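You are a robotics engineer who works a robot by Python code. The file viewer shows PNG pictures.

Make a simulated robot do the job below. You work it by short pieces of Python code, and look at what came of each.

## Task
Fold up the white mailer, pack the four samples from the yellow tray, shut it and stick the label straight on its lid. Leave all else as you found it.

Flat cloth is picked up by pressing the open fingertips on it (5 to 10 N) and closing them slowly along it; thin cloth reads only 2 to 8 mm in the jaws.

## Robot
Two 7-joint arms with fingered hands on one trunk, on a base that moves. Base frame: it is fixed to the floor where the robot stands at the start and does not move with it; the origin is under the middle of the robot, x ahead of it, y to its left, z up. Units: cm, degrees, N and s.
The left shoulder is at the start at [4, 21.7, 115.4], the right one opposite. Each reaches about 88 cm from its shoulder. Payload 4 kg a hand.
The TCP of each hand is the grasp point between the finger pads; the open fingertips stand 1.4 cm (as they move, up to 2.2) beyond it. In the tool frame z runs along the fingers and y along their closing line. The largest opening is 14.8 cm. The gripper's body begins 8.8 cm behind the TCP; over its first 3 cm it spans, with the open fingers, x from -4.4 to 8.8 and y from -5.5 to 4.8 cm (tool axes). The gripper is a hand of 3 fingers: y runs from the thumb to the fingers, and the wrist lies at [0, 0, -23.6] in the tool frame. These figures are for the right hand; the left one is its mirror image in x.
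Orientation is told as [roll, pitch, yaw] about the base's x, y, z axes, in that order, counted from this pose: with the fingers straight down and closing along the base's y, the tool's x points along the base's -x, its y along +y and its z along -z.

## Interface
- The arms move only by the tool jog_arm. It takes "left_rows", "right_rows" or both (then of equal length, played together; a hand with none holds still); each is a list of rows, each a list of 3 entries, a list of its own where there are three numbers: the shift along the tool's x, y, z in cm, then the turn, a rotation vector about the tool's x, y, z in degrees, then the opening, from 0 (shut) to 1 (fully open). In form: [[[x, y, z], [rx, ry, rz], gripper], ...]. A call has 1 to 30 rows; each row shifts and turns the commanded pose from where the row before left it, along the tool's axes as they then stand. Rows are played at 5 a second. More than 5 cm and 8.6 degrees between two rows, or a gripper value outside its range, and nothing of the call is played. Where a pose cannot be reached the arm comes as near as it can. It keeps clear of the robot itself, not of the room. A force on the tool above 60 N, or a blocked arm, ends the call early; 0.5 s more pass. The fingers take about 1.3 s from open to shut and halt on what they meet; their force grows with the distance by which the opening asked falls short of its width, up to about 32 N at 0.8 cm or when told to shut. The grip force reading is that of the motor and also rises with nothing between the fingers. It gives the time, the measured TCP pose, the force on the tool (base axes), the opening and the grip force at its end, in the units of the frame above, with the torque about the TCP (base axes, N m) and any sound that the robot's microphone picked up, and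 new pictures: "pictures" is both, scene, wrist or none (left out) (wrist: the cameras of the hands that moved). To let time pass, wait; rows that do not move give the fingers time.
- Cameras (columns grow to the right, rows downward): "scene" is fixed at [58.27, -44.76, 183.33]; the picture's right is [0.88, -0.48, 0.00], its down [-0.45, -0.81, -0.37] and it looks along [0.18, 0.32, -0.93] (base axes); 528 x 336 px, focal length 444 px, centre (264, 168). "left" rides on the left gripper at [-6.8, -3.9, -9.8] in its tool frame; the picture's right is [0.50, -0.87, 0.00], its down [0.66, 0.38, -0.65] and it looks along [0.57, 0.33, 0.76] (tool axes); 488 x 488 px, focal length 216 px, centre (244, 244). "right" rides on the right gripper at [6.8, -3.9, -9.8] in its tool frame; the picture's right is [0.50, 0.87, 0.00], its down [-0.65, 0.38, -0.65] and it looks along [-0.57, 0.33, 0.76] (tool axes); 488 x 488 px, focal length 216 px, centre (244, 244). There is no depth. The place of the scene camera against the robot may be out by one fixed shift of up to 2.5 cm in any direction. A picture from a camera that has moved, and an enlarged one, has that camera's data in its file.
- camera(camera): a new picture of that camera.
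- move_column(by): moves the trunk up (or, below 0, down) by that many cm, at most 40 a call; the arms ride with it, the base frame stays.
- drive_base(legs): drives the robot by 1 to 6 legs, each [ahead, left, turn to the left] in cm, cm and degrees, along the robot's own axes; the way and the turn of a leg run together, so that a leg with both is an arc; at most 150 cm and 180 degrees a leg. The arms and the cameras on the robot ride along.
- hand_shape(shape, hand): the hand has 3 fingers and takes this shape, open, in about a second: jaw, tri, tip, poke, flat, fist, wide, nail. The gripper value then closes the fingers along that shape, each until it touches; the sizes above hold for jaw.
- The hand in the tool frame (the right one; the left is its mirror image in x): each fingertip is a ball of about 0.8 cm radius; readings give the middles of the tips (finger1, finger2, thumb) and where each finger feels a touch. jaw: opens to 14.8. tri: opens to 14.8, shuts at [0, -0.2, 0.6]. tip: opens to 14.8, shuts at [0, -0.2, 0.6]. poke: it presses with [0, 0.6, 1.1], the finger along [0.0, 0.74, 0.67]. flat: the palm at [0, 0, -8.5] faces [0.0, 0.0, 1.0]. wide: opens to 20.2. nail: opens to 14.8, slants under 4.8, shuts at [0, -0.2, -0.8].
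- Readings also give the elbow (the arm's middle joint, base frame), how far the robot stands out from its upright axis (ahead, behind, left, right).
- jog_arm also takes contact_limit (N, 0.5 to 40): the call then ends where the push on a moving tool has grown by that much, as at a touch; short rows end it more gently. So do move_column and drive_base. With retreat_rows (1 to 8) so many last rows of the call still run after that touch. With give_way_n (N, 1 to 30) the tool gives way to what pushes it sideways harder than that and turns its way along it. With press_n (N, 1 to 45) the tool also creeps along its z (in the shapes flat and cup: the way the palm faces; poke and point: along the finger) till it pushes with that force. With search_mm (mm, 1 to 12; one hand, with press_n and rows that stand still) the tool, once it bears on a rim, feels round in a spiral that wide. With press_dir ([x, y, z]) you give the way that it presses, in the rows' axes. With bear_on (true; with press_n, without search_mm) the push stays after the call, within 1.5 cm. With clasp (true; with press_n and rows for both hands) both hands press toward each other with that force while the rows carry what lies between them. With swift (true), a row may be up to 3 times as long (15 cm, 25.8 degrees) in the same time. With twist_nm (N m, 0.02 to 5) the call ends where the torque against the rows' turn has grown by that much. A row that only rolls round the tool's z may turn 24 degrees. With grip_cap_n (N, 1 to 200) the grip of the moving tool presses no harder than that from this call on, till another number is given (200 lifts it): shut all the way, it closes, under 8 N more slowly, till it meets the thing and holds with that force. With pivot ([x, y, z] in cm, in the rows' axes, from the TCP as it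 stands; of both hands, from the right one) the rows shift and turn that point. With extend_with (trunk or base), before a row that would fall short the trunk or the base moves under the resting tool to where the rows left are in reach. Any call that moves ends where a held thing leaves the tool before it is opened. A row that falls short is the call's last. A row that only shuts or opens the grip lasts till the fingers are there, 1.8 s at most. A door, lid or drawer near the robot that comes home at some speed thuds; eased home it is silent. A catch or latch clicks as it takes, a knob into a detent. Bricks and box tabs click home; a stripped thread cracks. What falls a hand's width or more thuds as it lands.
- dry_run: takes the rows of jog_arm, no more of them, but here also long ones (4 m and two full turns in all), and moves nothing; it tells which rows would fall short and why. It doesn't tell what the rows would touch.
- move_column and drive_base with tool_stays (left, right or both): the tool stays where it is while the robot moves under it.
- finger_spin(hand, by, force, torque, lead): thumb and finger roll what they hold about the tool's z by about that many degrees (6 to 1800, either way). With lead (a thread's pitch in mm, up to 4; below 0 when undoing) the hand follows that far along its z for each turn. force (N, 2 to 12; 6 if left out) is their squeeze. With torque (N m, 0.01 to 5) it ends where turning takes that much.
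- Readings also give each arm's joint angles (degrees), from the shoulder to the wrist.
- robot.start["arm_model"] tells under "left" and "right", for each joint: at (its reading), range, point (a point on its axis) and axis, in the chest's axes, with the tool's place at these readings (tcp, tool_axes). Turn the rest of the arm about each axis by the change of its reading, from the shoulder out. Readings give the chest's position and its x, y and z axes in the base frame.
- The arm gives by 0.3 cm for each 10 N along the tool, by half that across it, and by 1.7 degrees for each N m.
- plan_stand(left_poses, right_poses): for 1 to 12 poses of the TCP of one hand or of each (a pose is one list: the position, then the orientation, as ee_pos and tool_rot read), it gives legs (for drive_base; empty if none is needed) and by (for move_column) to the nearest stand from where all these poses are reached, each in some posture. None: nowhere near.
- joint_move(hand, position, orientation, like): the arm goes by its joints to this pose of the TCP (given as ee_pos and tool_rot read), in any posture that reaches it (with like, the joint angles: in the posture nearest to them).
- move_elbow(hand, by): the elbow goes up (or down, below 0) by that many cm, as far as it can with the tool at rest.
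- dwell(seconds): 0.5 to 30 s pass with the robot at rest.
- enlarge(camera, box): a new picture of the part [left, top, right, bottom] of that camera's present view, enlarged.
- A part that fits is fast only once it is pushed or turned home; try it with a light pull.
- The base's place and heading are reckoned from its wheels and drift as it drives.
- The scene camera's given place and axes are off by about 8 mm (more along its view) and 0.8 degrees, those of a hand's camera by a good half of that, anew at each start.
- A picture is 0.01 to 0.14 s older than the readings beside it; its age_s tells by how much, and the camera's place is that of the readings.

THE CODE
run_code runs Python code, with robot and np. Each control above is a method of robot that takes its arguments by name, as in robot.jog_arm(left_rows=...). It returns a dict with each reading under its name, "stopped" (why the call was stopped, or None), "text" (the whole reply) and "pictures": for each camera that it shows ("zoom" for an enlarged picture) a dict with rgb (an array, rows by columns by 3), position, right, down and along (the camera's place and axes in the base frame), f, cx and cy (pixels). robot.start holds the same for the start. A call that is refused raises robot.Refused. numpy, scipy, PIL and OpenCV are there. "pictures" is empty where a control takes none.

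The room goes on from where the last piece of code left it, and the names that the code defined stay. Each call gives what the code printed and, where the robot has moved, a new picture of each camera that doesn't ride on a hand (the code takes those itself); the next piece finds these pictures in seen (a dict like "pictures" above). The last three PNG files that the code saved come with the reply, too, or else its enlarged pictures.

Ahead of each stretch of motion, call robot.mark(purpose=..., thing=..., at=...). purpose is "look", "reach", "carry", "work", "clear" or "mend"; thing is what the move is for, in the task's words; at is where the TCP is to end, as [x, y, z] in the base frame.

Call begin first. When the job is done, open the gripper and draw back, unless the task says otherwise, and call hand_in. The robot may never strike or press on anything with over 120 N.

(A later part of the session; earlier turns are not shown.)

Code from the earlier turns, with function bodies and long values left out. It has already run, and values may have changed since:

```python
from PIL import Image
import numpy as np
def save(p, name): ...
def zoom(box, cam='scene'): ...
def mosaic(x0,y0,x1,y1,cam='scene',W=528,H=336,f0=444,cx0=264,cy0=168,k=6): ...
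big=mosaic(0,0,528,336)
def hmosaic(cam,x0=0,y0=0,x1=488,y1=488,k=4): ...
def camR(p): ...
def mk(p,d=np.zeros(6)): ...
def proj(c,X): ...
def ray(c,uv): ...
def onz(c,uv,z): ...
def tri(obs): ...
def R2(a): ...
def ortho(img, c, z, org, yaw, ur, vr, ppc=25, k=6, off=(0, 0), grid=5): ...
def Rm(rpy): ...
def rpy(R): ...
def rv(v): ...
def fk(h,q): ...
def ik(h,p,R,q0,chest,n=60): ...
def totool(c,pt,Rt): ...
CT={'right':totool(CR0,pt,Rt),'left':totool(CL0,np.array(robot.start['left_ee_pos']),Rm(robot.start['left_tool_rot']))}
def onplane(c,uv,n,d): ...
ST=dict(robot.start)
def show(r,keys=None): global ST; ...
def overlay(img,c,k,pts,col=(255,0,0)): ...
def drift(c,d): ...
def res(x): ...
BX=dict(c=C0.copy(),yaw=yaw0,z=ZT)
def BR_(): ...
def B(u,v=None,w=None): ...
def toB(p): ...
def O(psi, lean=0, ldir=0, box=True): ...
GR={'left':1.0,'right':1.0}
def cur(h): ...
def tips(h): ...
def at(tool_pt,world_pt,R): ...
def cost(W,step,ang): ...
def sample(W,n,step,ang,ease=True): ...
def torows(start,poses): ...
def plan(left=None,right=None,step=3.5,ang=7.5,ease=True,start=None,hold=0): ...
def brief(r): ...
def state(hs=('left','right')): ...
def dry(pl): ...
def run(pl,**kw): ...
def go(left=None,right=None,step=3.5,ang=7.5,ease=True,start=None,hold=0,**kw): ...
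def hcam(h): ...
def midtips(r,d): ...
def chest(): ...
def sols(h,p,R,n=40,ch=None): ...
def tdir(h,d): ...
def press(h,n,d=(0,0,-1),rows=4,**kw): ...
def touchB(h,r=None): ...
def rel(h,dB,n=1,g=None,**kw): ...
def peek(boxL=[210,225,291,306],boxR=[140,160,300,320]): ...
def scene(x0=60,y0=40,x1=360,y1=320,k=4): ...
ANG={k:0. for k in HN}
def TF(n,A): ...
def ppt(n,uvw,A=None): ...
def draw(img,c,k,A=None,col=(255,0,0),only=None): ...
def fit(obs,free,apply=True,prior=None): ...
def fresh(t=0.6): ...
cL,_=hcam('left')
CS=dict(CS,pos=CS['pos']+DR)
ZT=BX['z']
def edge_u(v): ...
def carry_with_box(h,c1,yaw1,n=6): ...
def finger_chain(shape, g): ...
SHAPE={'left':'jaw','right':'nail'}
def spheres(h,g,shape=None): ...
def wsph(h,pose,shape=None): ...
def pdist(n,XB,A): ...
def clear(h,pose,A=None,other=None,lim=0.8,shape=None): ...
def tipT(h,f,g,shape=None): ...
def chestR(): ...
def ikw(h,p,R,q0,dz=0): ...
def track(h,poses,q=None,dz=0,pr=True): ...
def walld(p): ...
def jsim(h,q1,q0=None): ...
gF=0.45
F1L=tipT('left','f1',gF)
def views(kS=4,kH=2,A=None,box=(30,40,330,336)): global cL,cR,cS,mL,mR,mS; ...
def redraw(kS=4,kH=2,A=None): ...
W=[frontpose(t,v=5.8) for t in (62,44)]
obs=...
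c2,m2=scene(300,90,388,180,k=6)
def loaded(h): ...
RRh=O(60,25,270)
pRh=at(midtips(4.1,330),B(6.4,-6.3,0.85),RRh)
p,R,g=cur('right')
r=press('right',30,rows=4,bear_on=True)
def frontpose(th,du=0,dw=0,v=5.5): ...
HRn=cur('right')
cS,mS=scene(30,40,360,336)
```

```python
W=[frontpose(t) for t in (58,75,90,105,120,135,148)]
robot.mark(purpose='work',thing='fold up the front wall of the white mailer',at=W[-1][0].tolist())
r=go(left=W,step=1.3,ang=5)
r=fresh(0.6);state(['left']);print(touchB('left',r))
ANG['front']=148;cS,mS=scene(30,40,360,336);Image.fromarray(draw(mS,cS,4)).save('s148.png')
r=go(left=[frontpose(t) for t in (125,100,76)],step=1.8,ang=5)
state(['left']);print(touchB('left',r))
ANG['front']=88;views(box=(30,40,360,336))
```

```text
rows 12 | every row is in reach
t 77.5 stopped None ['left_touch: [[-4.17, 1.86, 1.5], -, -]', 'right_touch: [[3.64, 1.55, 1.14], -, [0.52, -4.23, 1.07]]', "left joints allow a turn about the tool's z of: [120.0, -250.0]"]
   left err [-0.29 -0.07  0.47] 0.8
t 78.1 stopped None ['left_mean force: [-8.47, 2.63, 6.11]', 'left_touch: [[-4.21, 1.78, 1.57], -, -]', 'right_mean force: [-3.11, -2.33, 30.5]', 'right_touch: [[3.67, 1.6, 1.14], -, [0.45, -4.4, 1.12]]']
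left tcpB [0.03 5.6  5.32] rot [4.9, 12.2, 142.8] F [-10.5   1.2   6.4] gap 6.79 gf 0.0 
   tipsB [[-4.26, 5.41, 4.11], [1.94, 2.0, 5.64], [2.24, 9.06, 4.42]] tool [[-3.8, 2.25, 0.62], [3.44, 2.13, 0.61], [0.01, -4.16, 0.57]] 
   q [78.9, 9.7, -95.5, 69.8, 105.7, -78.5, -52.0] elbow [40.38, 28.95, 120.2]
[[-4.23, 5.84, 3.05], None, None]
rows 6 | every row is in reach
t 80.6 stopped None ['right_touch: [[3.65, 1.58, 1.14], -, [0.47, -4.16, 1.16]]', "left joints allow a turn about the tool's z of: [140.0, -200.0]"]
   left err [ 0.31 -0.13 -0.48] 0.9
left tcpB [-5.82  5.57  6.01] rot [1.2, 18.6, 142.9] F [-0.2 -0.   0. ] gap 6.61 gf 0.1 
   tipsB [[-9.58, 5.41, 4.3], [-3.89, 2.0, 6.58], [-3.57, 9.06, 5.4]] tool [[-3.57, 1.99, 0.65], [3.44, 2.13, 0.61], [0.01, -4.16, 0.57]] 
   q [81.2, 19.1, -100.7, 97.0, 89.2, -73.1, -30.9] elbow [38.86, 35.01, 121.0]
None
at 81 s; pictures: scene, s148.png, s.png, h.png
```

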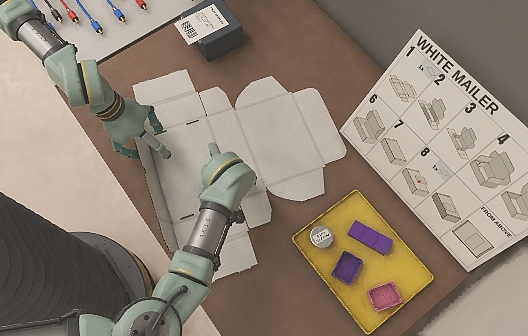

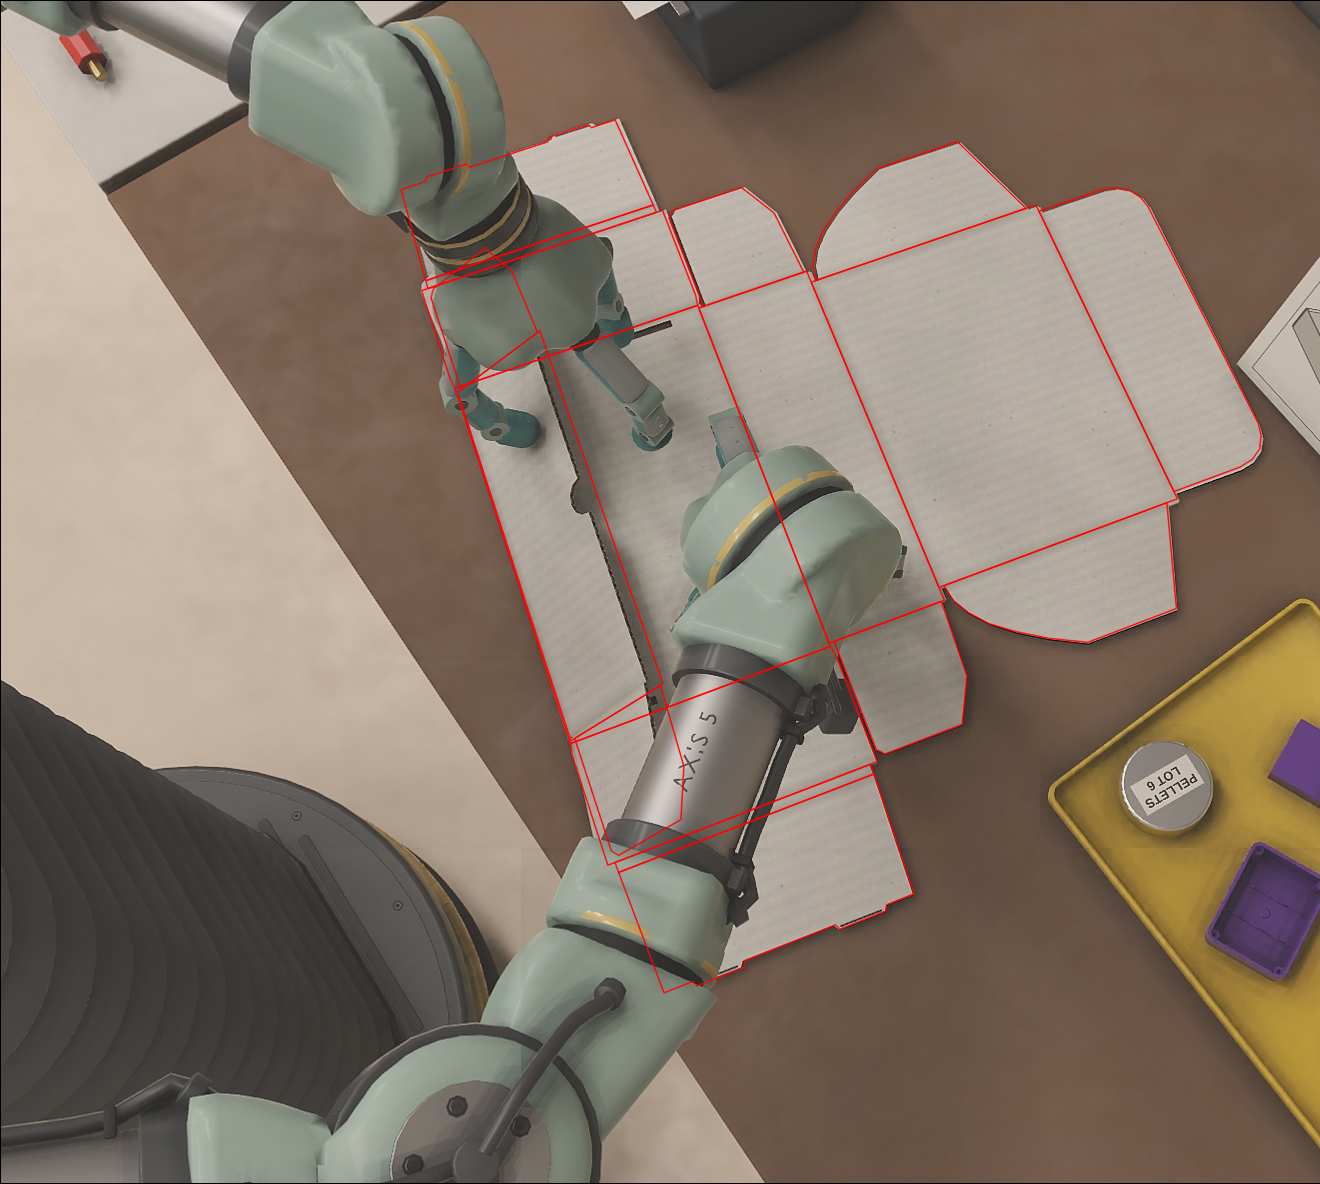

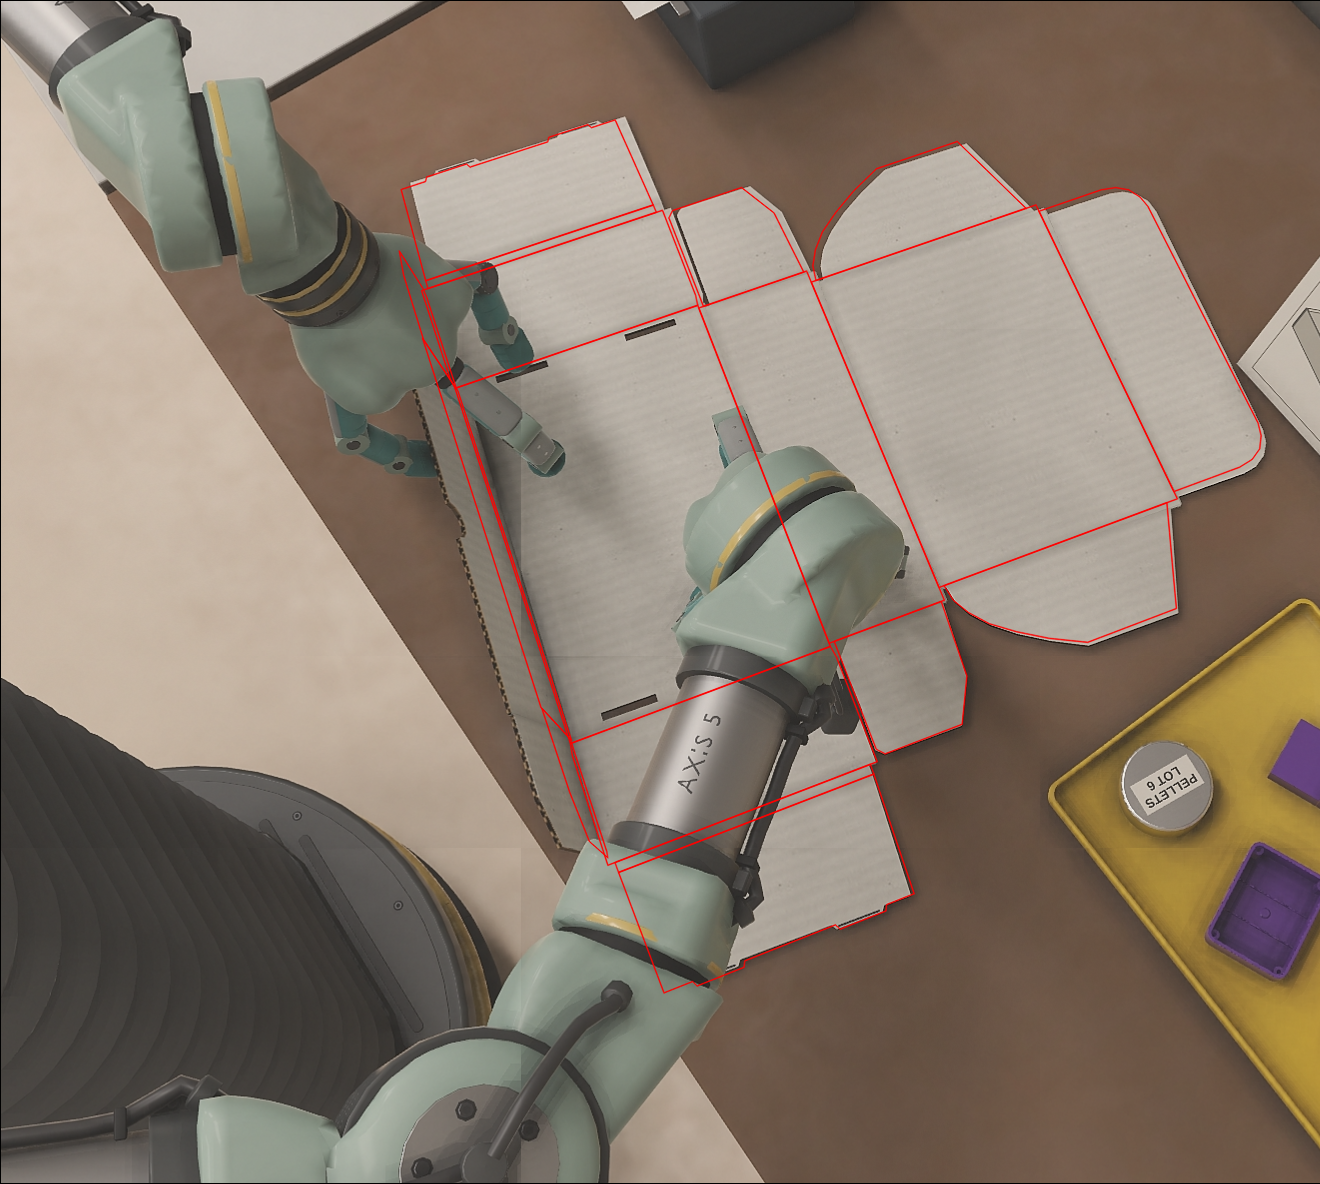

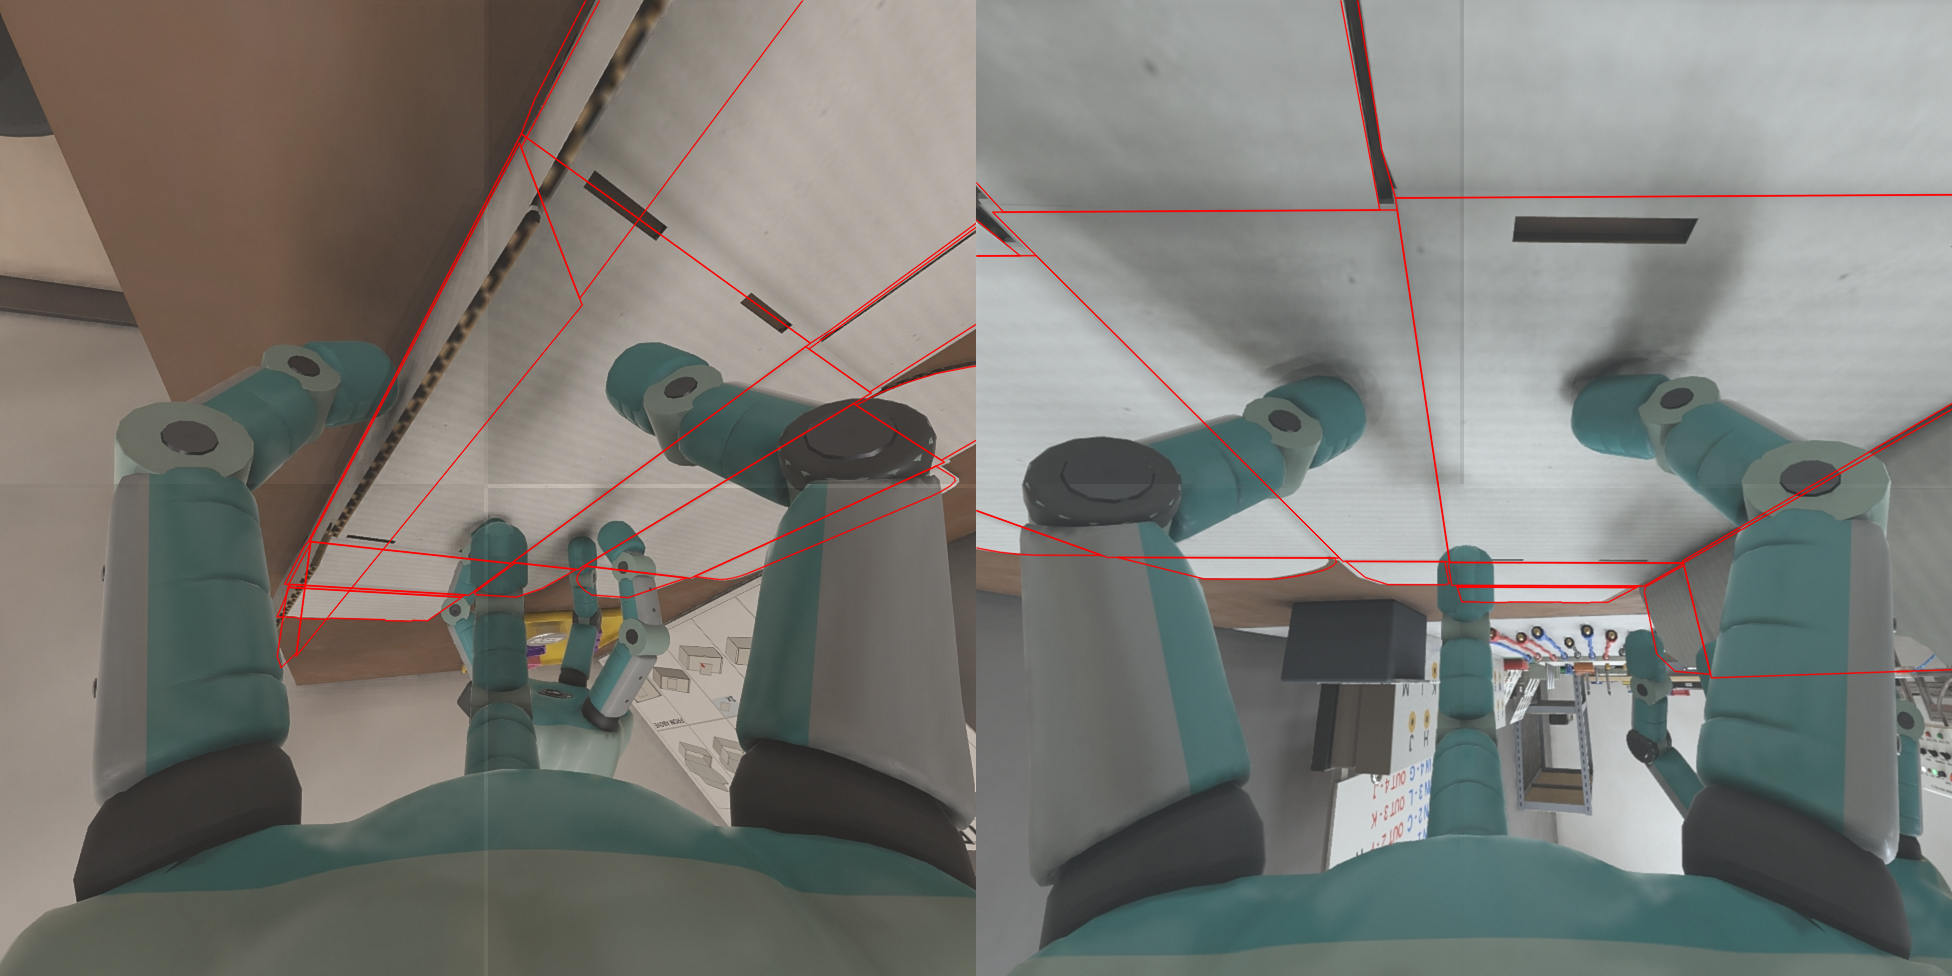

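```python
obs=[('inL',(-7.03,26.33),cS,(411,182),4),('inL',(7.03,26.33),cS,(625,117),4),('base',(7.78,11.53),cS,(707,303),4),('base',(7.8,-11.55),cS,(836,643),4),('wingL',(26.72,16.8),cS,(965,144),4),('wingR',(26.73,-16.8),cS,(1178,612),4),('inR',(7.03,-26.33),cS,(910,895),4),('beR',(12.88,-18.62),cS,(962,724),4)]
fit(obs,['x','y','yaw'])
fit([('front',(-14.64,-1.08),cS,(461,540),4),('feR',(-12.88,-18.62),cS,(559,847),4),('front',(-14.64,11.5),cL,(533,216),2)],['front'])
state()
```

```text
{'x': np.float64(61.27), 'y': np.float64(-1.14), 'yaw': np.float64(-8.3)} res cm [0.07 0.05 0.08 0.17 0.13 0.04 0.09 0.07]
{'front': np.float64(72.68)} res cm [0.28 0.17 0.48]
left tcpB [-6.16  5.32  6.01] rot [1.2, 18.6, 142.9] F [-0.2 -0.   0. ] gap 6.61 gf 0.1 
   tipsB [[-9.92, 5.1, 4.3], [-4.18, 1.79, 6.58], [-3.97, 8.85, 5.4]] tool [[-3.57, 1.99, 0.65], [3.44, 2.13, 0.61], [0.01, -4.16, 0.57]] 
   q [81.2, 19.1, -100.7, 97.0, 89.2, -73.1, -30.9] elbow [38.86, 35.01, 121.0]
right tcpB [ 6.25 -5.03  2.  ] rot [12.8, -21.6, 49.4] F [-1.3 -2.8 30.2] gap 6.48 gf 0.0 
   tipsB [[2.68, -6.74, 0.9], [6.25, -1.1, 3.5], [9.74, -6.73, 1.0]] tool [[3.52, 2.1, 0.27], [-3.64, 2.09, 0.3], [-0.03, -4.0, 0.21]] 
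   q [64.7, 30.4, -74.5, 68.1, -115.5, 76.2, 55.3] elbow [43.29, -33.35, 114.01]
at 81 s; pictures: none, as the robot has not moved
```

```python
def wallgrip(th,v,r=5.4,n=0.33):
    a=np.radians(th);return B(-7.65-r*np.cos(a)+n*np.sin(a),v,-0.1+r*np.sin(a)+n*np.cos(a))
Rp=O(150,17,180);pp=wallgrip(73,5.3)
robot.mark(purpose='reach',thing='front wall of the white mailer',at=pp.tolist())
r=go(left=[(pp,Rp,0.12)],step=0.9,ang=4)
r=robot.jog_arm(left_rows=[[[0,0,0],[0,0,0],0.0]],grip_cap_n=14);GR['left']=0.0;brief(r);state(['left']);print(touchB('left',r))
p,R,g=cur('right')
Rr=O(60,35,270);pr=np.array([61.0,-25.0,ZT+12])
robot.mark(purpose='clear',thing='base of the white mailer',at=pr.tolist())
r=go(right=[(p+[0,0,2.5],R,g),(p+[-2,-5,8],R,g),(pr,Rr,g)],start=loaded('right'))
r=robot.hand_shape(shape='flat',hand='right');brief(r);GR['right']=1.0;state(['right'])
```

```text
rows 5 | every row is in reach
t 82.4 stopped None ['left_touch: [[-0.5, 0.2, 0.24], [0.13, 0.28, 0.1], -]', 'right_touch: [[3.75, 1.65, 1.01], -, [0.56, -4.28, 1.15]]', "left joints allow a turn about the tool's z of: [150.0, -190.0]"]
   left err [ 0.01  0.21 -0.18] 0.1
t 84.5 stopped None ['left_mean force: [-0.68, -0.05, -0.2]', 'left_touch: [[-0.53, 0.23, 0.6], -, -]', 'right_mean force: [-1.02, -1.62, 31.2]', 'right_touch: [[3.67, 1.62, 1.24], -, [0.53, -4.36, 1.14]]', "left joints allow a turn about the tool's z of: [150.0, -190.0]"]
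left tcpB [-8.87  5.51  4.98] rot [-8.8, 14.7, 140.6] F [-0.7 -1.2 -1.5] gap 0.18 gf 9.5 
   tipsB [[-9.85, 5.48, 4.06], [-8.39, 5.0, 4.54], [-8.43, 6.06, 4.6]] tool [[-1.03, 0.64, 0.59], [0.54, 0.28, 0.57], [-0.01, -0.62, 0.5]] 
   q [84.0, 15.0, -107.0, 103.0, 85.8, -82.6, -16.0] elbow [40.05, 32.44, 122.25]
[[-9.24, 5.58, 4.24], None, None]
rows 9 | every row is in reach
t 86.8 stopped None ['left_touch: [[-0.49, 0.25, 0.61], -, -]', "right joints allow a turn about the tool's z of: [140.0, -200.0]"]
   right err [ 0.08 -0.45 -0.64] 0.9
t 87.7 stopped None ['left_touch: [[-0.51, 0.33, 0.58], -, -]']
right tcpB [  3.24 -24.14  11.32] rot [19.7, -29.7, 47.0] F [-0.2 -0.2  0.7] gap 14.22 gf 0.2 
   tipsB [[1.15, -23.86, 9.7], [3.24, -21.57, 11.28], [0.39, -23.45, 13.18]] tool [[1.64, 1.45, 1.51], [-1.81, 1.01, 1.51], [0.0, 3.29, -1.09]] 
   q [61.6, 61.2, -65.3, 85.4, -96.6, 81.1, 37.2] elbow [33.15, -49.83, 118.75]
at 88 s; pictures: scene
```

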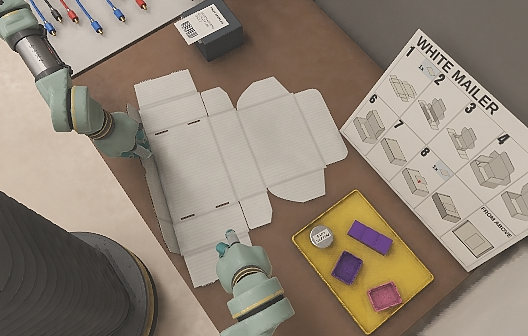

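```python
r=fresh(0.8);state();print(r['text'])
views(box=(30,40,360,336),kH=2)
Image.fromarray(np.hstack([mL,mR])).save('h.png')
```

```text
t 88.5 stopped None ['left_mean force: [0.05, 0.14, 0.06]', 'left_touch: [[-0.49, 0.28, 0.59], -, -]', 'right_mean force: [-0.11, 0.13, -0.18]']
left tcpB [-8.8   5.5   5.07] rot [-8.8, 14.6, 140.6] F [ 0.5  0.3 -0.5] gap 0.18 gf 10.3 
   tipsB [[-9.66, 5.58, 4.22], [-8.3, 4.95, 4.64], [-8.36, 6.05, 4.69]] tool [[-0.97, 0.47, 0.56], [0.58, 0.31, 0.56], [-0.01, -0.62, 0.5]] 
   q [84.2, 15.1, -107.0, 103.6, 85.8, -82.8, -15.4] elbow [40.06, 32.58, 122.75]
right tcpB [  3.24 -24.13  11.32] rot [19.7, -29.7, 47.0] F [-1.4 -0.7 -0.5] gap 0.01 gf 0.1 
   tipsB [[1.55, -23.73, 9.87], [3.27, -21.87, 11.09], [0.34, -23.43, 13.18]] tool [[1.27, 1.2, 1.44], [-1.51, 0.8, 1.49], [0.01, 3.34, -1.08]] 
   q [61.6, 61.2, -65.3, 85.4, -96.6, 81.1, 37.2] elbow [33.18, -49.55, 118.59]
t: 88.5
left_ee_pos: [53.36, 5.58, 91.41]
left_tool_rot: [-8.8, 14.6, 140.6]
left_ft_force: [0.5, 0.2, -0.5]
left_mean force: [0.05, 0.14, 0.06]
left_torque: [0.0, 0.0, -0.03]
left_finger_gap: 0.18
left_grasp_force: 10.3
left_shape: jaw
left_fingertips: [[-0.97, 0.47, 0.56], [0.58, 0.31, 0.56], [-0.01, -0.62, 0.5]]
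left_touch: [[-0.49, 0.28, 0.59], -, -]
left_joint angles: [84.2, 15.1, -107.0, 103.6, 85.8, -82.8, -15.4]
left_elbow: [40.06, 32.58, 122.75]
right_ee_pos: [60.99, -25.48, 97.66]
right_tool_rot: [19.7, -29.7, 47.0]
right_ft_force: [-1.5, -0.5, -0.5]
right_mean force: [-0.11, 0.13, -0.18]
right_torque: [0.02, -0.02, 0.0]
right_finger_gap: 0.01
right_grasp_force: 0.1
right_shape: flat
right_fingertips: [[1.27, 1.2, 1.44], [-1.51, 0.8, 1.49], [0.01, 3.34, -1.08]]
right_joint angles: [61.6, 61.2, -65.3, 85.4, -96.6, 81.1, 37.2]
right_elbow: [33.18, -49.55, 118.59]
trunk travel left (down, up): [-44.2, 6.4]
robot x, y, heading: [4.49, -0.78, 7.6]
stands out: [56.7, 27.6, 34.5, 59.6]
chest position: [4.95, -0.8, 127.07]
chest axes: [[0.9917, 0.1288, -0.0046], [-0.1288, 0.9917, 0.0016], [0.0048, -0.001, 1.0]]
at 89 s; pictures: scene, s.png, h.png
```

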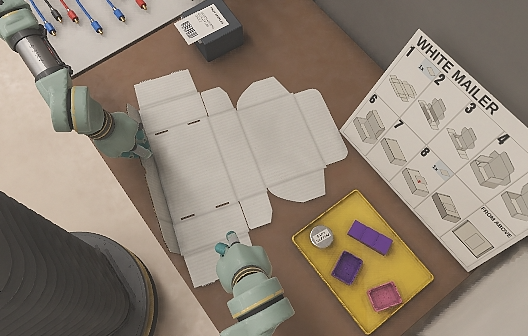

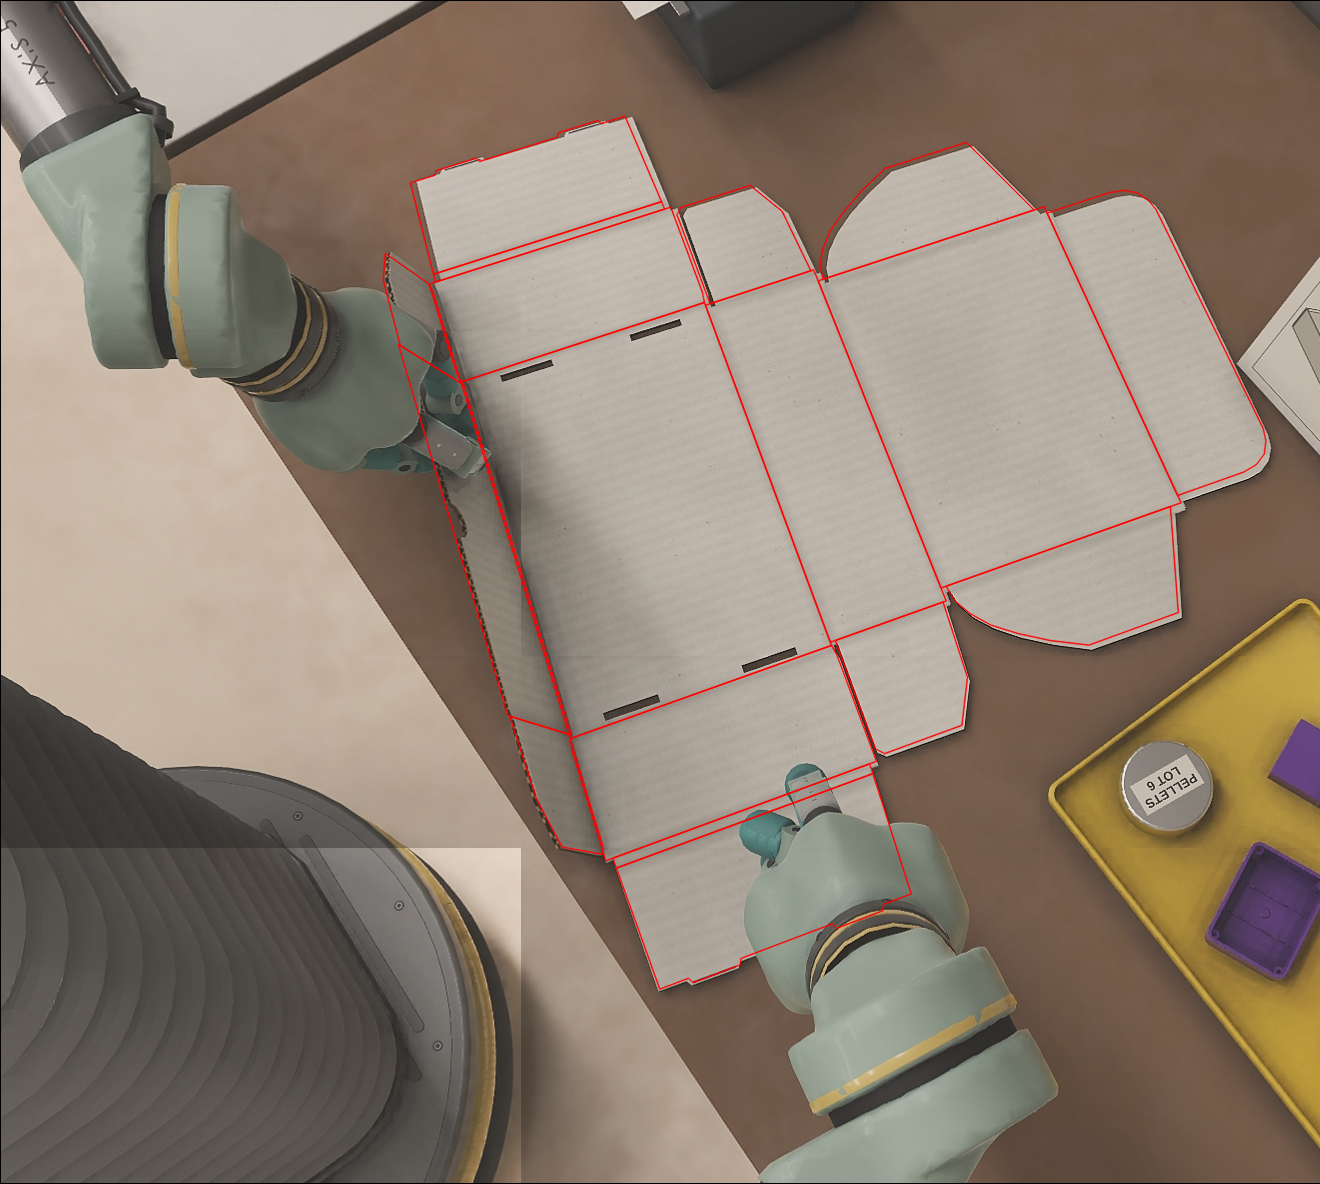

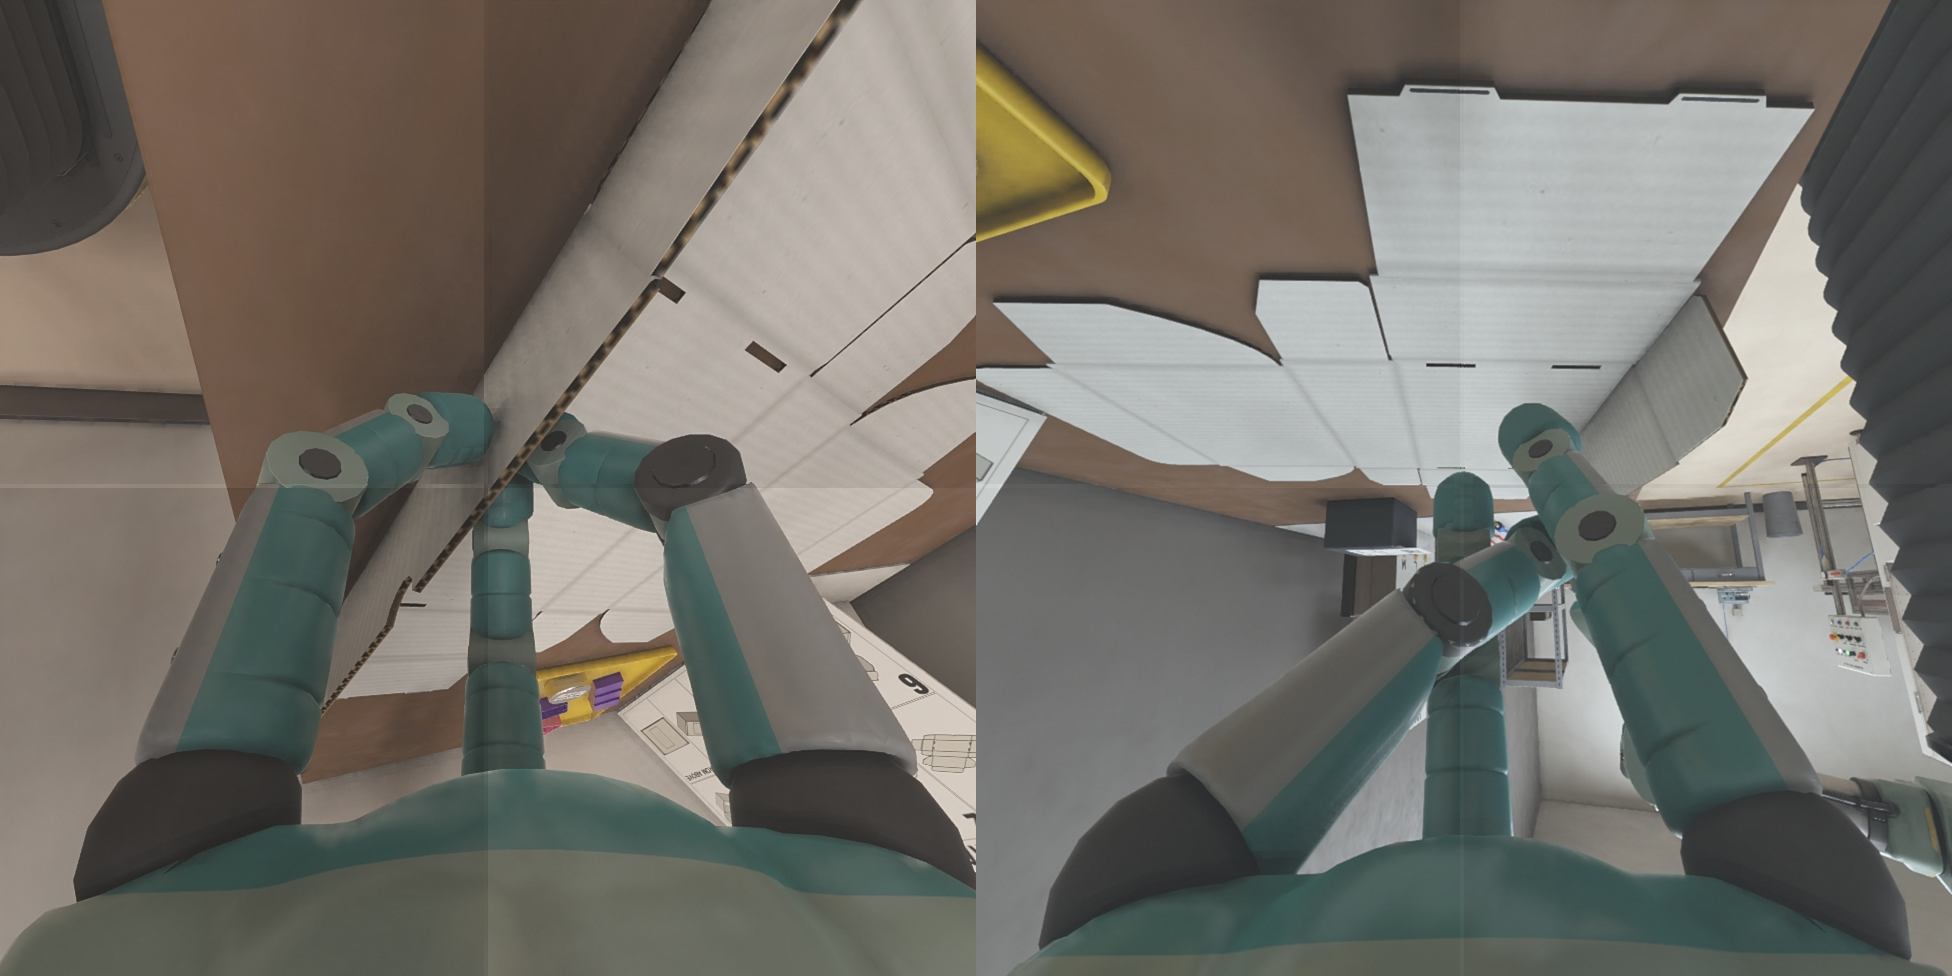

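```python
obs=[('inL',(-7.03,26.33),cS,(417,181),4),('inL',(7.03,26.33),cS,(631,117),4),('base',(7.78,11.53),cS,(712,304),4),('base',(7.8,-11.55),cS,(836,645),4),('wingL',(26.72,16.8),cS,(971,147),4),('wingR',(26.73,-16.8),cS,(1182,617),4),('inR',(-7.03,-26.33),cS,(659,990),4),('beR',(12.88,-18.62),cS,(965,728),4)]
fit(obs,['x','y','yaw'])
pt,Rt,_=cur('left');CT['left']=totool(cL,pt,Rt)
d=np.array([-0.866,0.5,0]);n=np.array([-0.5,-0.866,0])
for nm,uv in [('dip',(419,413)),('pip',(320,463))]:
    X=onplane(CT['left'],np.array(uv)/2,n,0.9);print(nm,round(X@d,2),round(X[2],2))
W=carry_with_box('left',(49.4,-1.0),7.9)
robot.mark(purpose='work',thing='draw the white mailer over the table edge',at=W[-1][0].tolist())
r=go(left=W,step=1.2,ang=3,grip_cap_n=22)
BX['c']=np.array([49.4,-1.0]);BX['yaw']=7.9
state(['left']);views(box=(20,40,330,336))
```

```text
{'x': np.float64(61.42), 'y': np.float64(-1.27), 'yaw': np.float64(-8.73)} res cm [0.07 0.04 0.07 0.04 0.17 0.04 0.04 0.07]
dip 2.5 -0.41
pip 4.11 -3.56
rows 14 | every row is in reach
t 92.7 stopped None ['left_touch: [[-0.56, 0.27, 0.46], -, -]', "left joints allow a turn about the tool's z of: [210.0, -130.0]"]
   left err [-0.05  0.07  0.24] 0.0
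left tcpB [-9.04  5.63  5.31] rot [-8.8, 14.6, 157.2] F [ 0.2 -0.8 -0.2] gap 0.26 gf 15.2 
   tipsB [[-9.93, 5.63, 4.54], [-8.59, 5.18, 4.89], [-8.57, 6.13, 4.9]] tool [[-0.93, 0.53, 0.48], [0.49, 0.24, 0.54], [0.04, -0.6, 0.54]] 
   q [87.9, 5.2, -116.2, 126.4, 87.4, -97.2, 38.8] elbow [41.67, 26.98, 124.5]
at 93 s; pictures: scene, s.png, h.png
```

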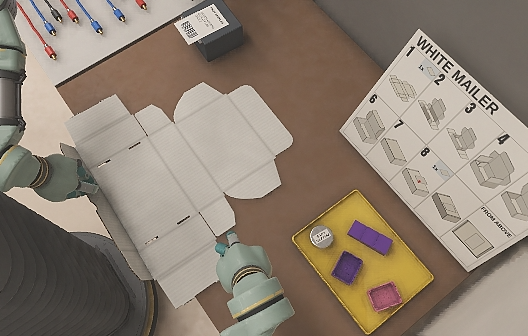

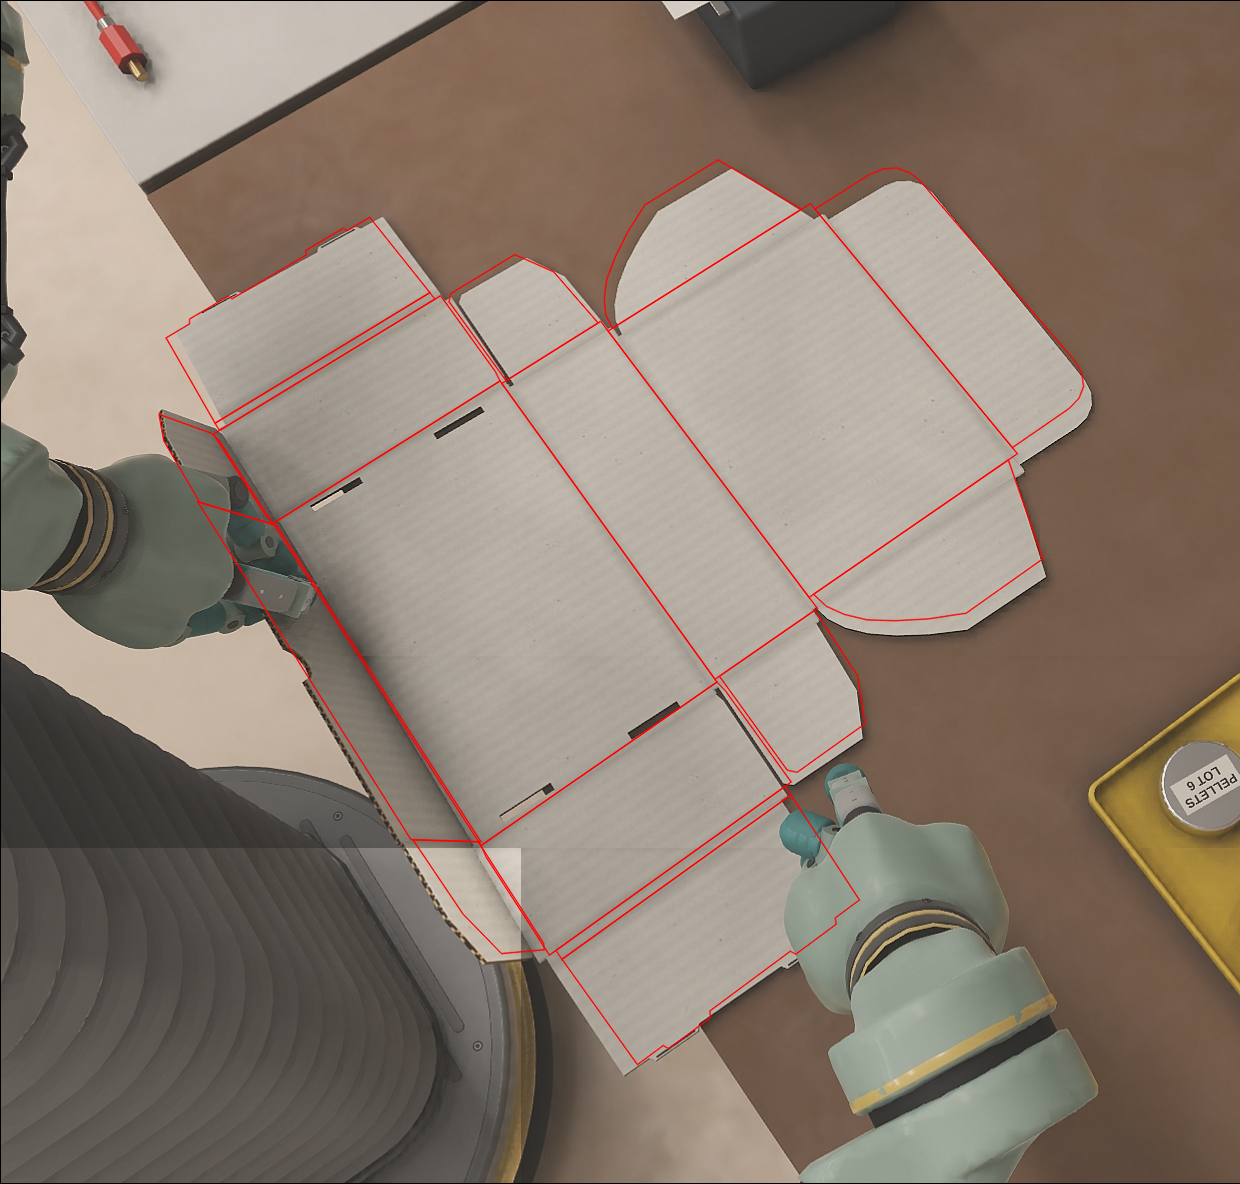

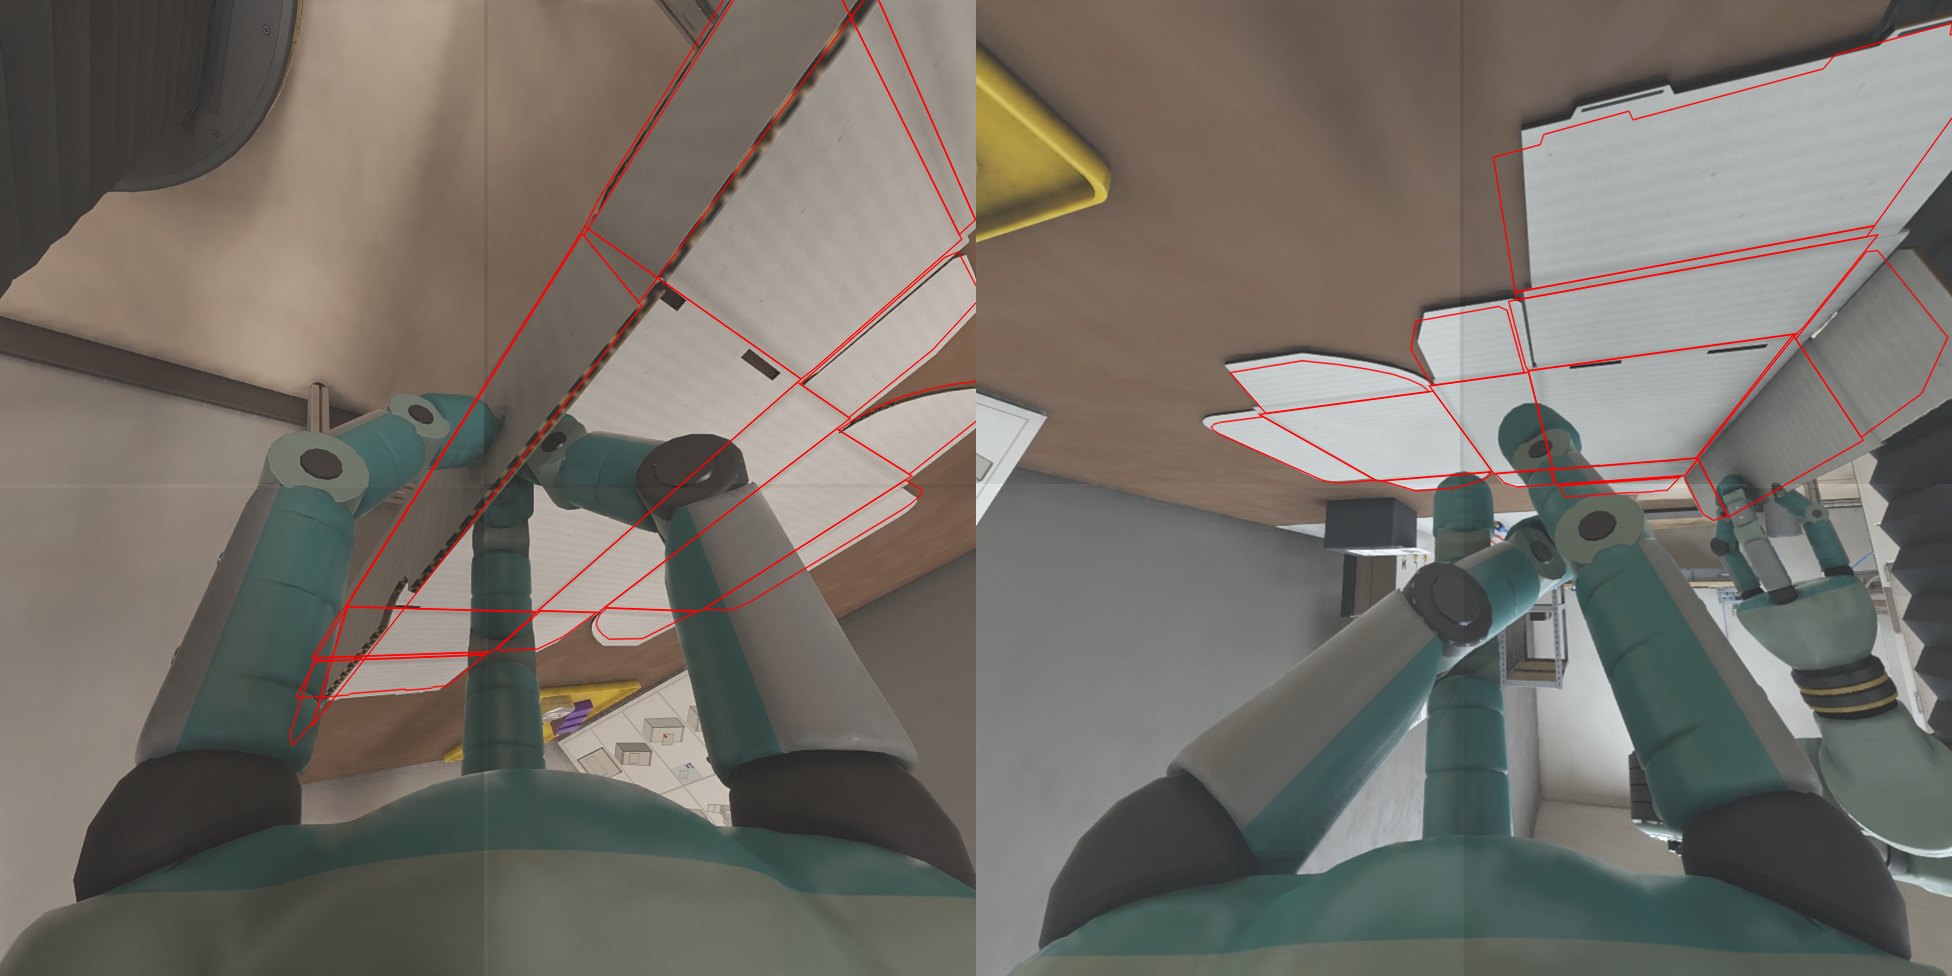

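```python
obs=[('inL',(7.03,26.33),cS,(383,217),4),('base',(7.78,11.53),cS,(512,384),4),('base',(7.8,-11.55),cS,(718,690),4),('wingL',(26.72,16.8),cS,(732,169),4),('wingR',(26.73,-16.8),cS,(1046,576),4),('inR',(-7.03,-26.33),cS,(625,1076),4),('beR',(12.88,-18.62),cS,(862,738),4)]
fit(obs,['x','y','yaw']);print([ (v,round(edge_u(v),1)) for v in(-26,-11,0,11,26)])
_fc=finger_chain
def finger_chain(shape,g):
    r=0.65+g*7.6;t=np.interp
    return [(3.8,-9.3),(t(g,[0,.45,1],[4.2,5.8,6.5]),t(g,[0,.45,1],[-3.9,-4.5,-5.0])),(t(g,[0,.45,1],[2.5,5.1,7.6]),t(g,[0,.45,1],[-1.0,-1.8,-2.05])),(r,0.58)]
_sp=spheres
def spheres(h,g,shape=None):
    shape=shape or SHAPE[h];S,N=_sp(h,g,'jaw')
    if shape=='flat':
        m=1 if h=='right' else -1;keep=[i for i,n in enumerate(N) if n[:2] not in('f1','f2','th')];S=S[keep].tolist();N=[N[i] for i in keep]
        for nm,a,b in (('f1',(3.3,1.9,-9.3),(1.3,1.15,1.45)),('f2',(-3.3,1.9,-9.3),(-1.5,0.85,1.5)),('th',(0,-3.8,-9.3),(0,3.3,-1.1))):
            for t in np.linspace(0,1,16):
                q=np.array(a)+(np.array(b)-a)*t;S.append([m*q[0],q[1],q[2],1.1-0.25*t]);N.append(nm+('t' if t>0.9 else ''))
        S=np.array(S)
    return S,N
SHAPE['right']='flat';SHAPE['left']='jaw'
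p0L,R0L,_=cur('left');FLAT0=(p0L.copy(),R0L.copy())
Q=rv(-8*BR_()[:,1])
pk=p0L+BR_()@[-0.45,0,-1.75]
robot.mark(purpose='work',thing='rock the white mailer on the table edge to raise its lid',at=pk.tolist())
r=go(left=[(pk,Q@R0L,0.0)],step=0.45,ang=2.5)
r=fresh();state(['left']);views(box=(20,40,330,336))
```

```text
{'x': np.float64(49.39), 'y': np.float64(-1.27), 'yaw': np.float64(6.31)} res cm [0.   0.09 0.08 0.08 0.07 0.05 0.06]
[(-26, np.float64(-2.6)), (-11, np.float64(-3.1)), (0, np.float64(-3.4)), (11, np.float64(-3.7)), (26, np.float64(-4.1))]
rows 6 | every row is in reach
t 94.3 stopped None ['left_touch: [[-0.56, 0.17, 0.47], -, -]', "left joints allow a turn about the tool's z of: [240.0, -120.0]"]
   left err [-0.21 -0.14  0.04] 0.4
t 94.9 stopped None ['left_mean force: [-1.83, 1.27, 3.38]', 'left_touch: [[-0.47, 0.22, 0.52], -, -]', 'right_mean force: [-0.4, 0.21, 0.15]']
left tcpB [-9.82  5.5   3.58] rot [-12.6, 21.6, 155.9] F [-1.4  1.8  3.5] gap 0.32 gf 22.1 
   tipsB [[-10.59, 5.48, 2.7], [-9.3, 5.07, 3.23], [-9.45, 6.06, 3.35]] tool [[-0.93, 0.53, 0.48], [0.49, 0.24, 0.54], [-0.05, -0.6, 0.37]] 
   q [85.7, 0.7, -122.3, 128.9, 80.1, -104.8, 52.1] elbow [41.88, 23.68, 122.87]
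at 95 s; pictures: scene, s.png, h.png
```

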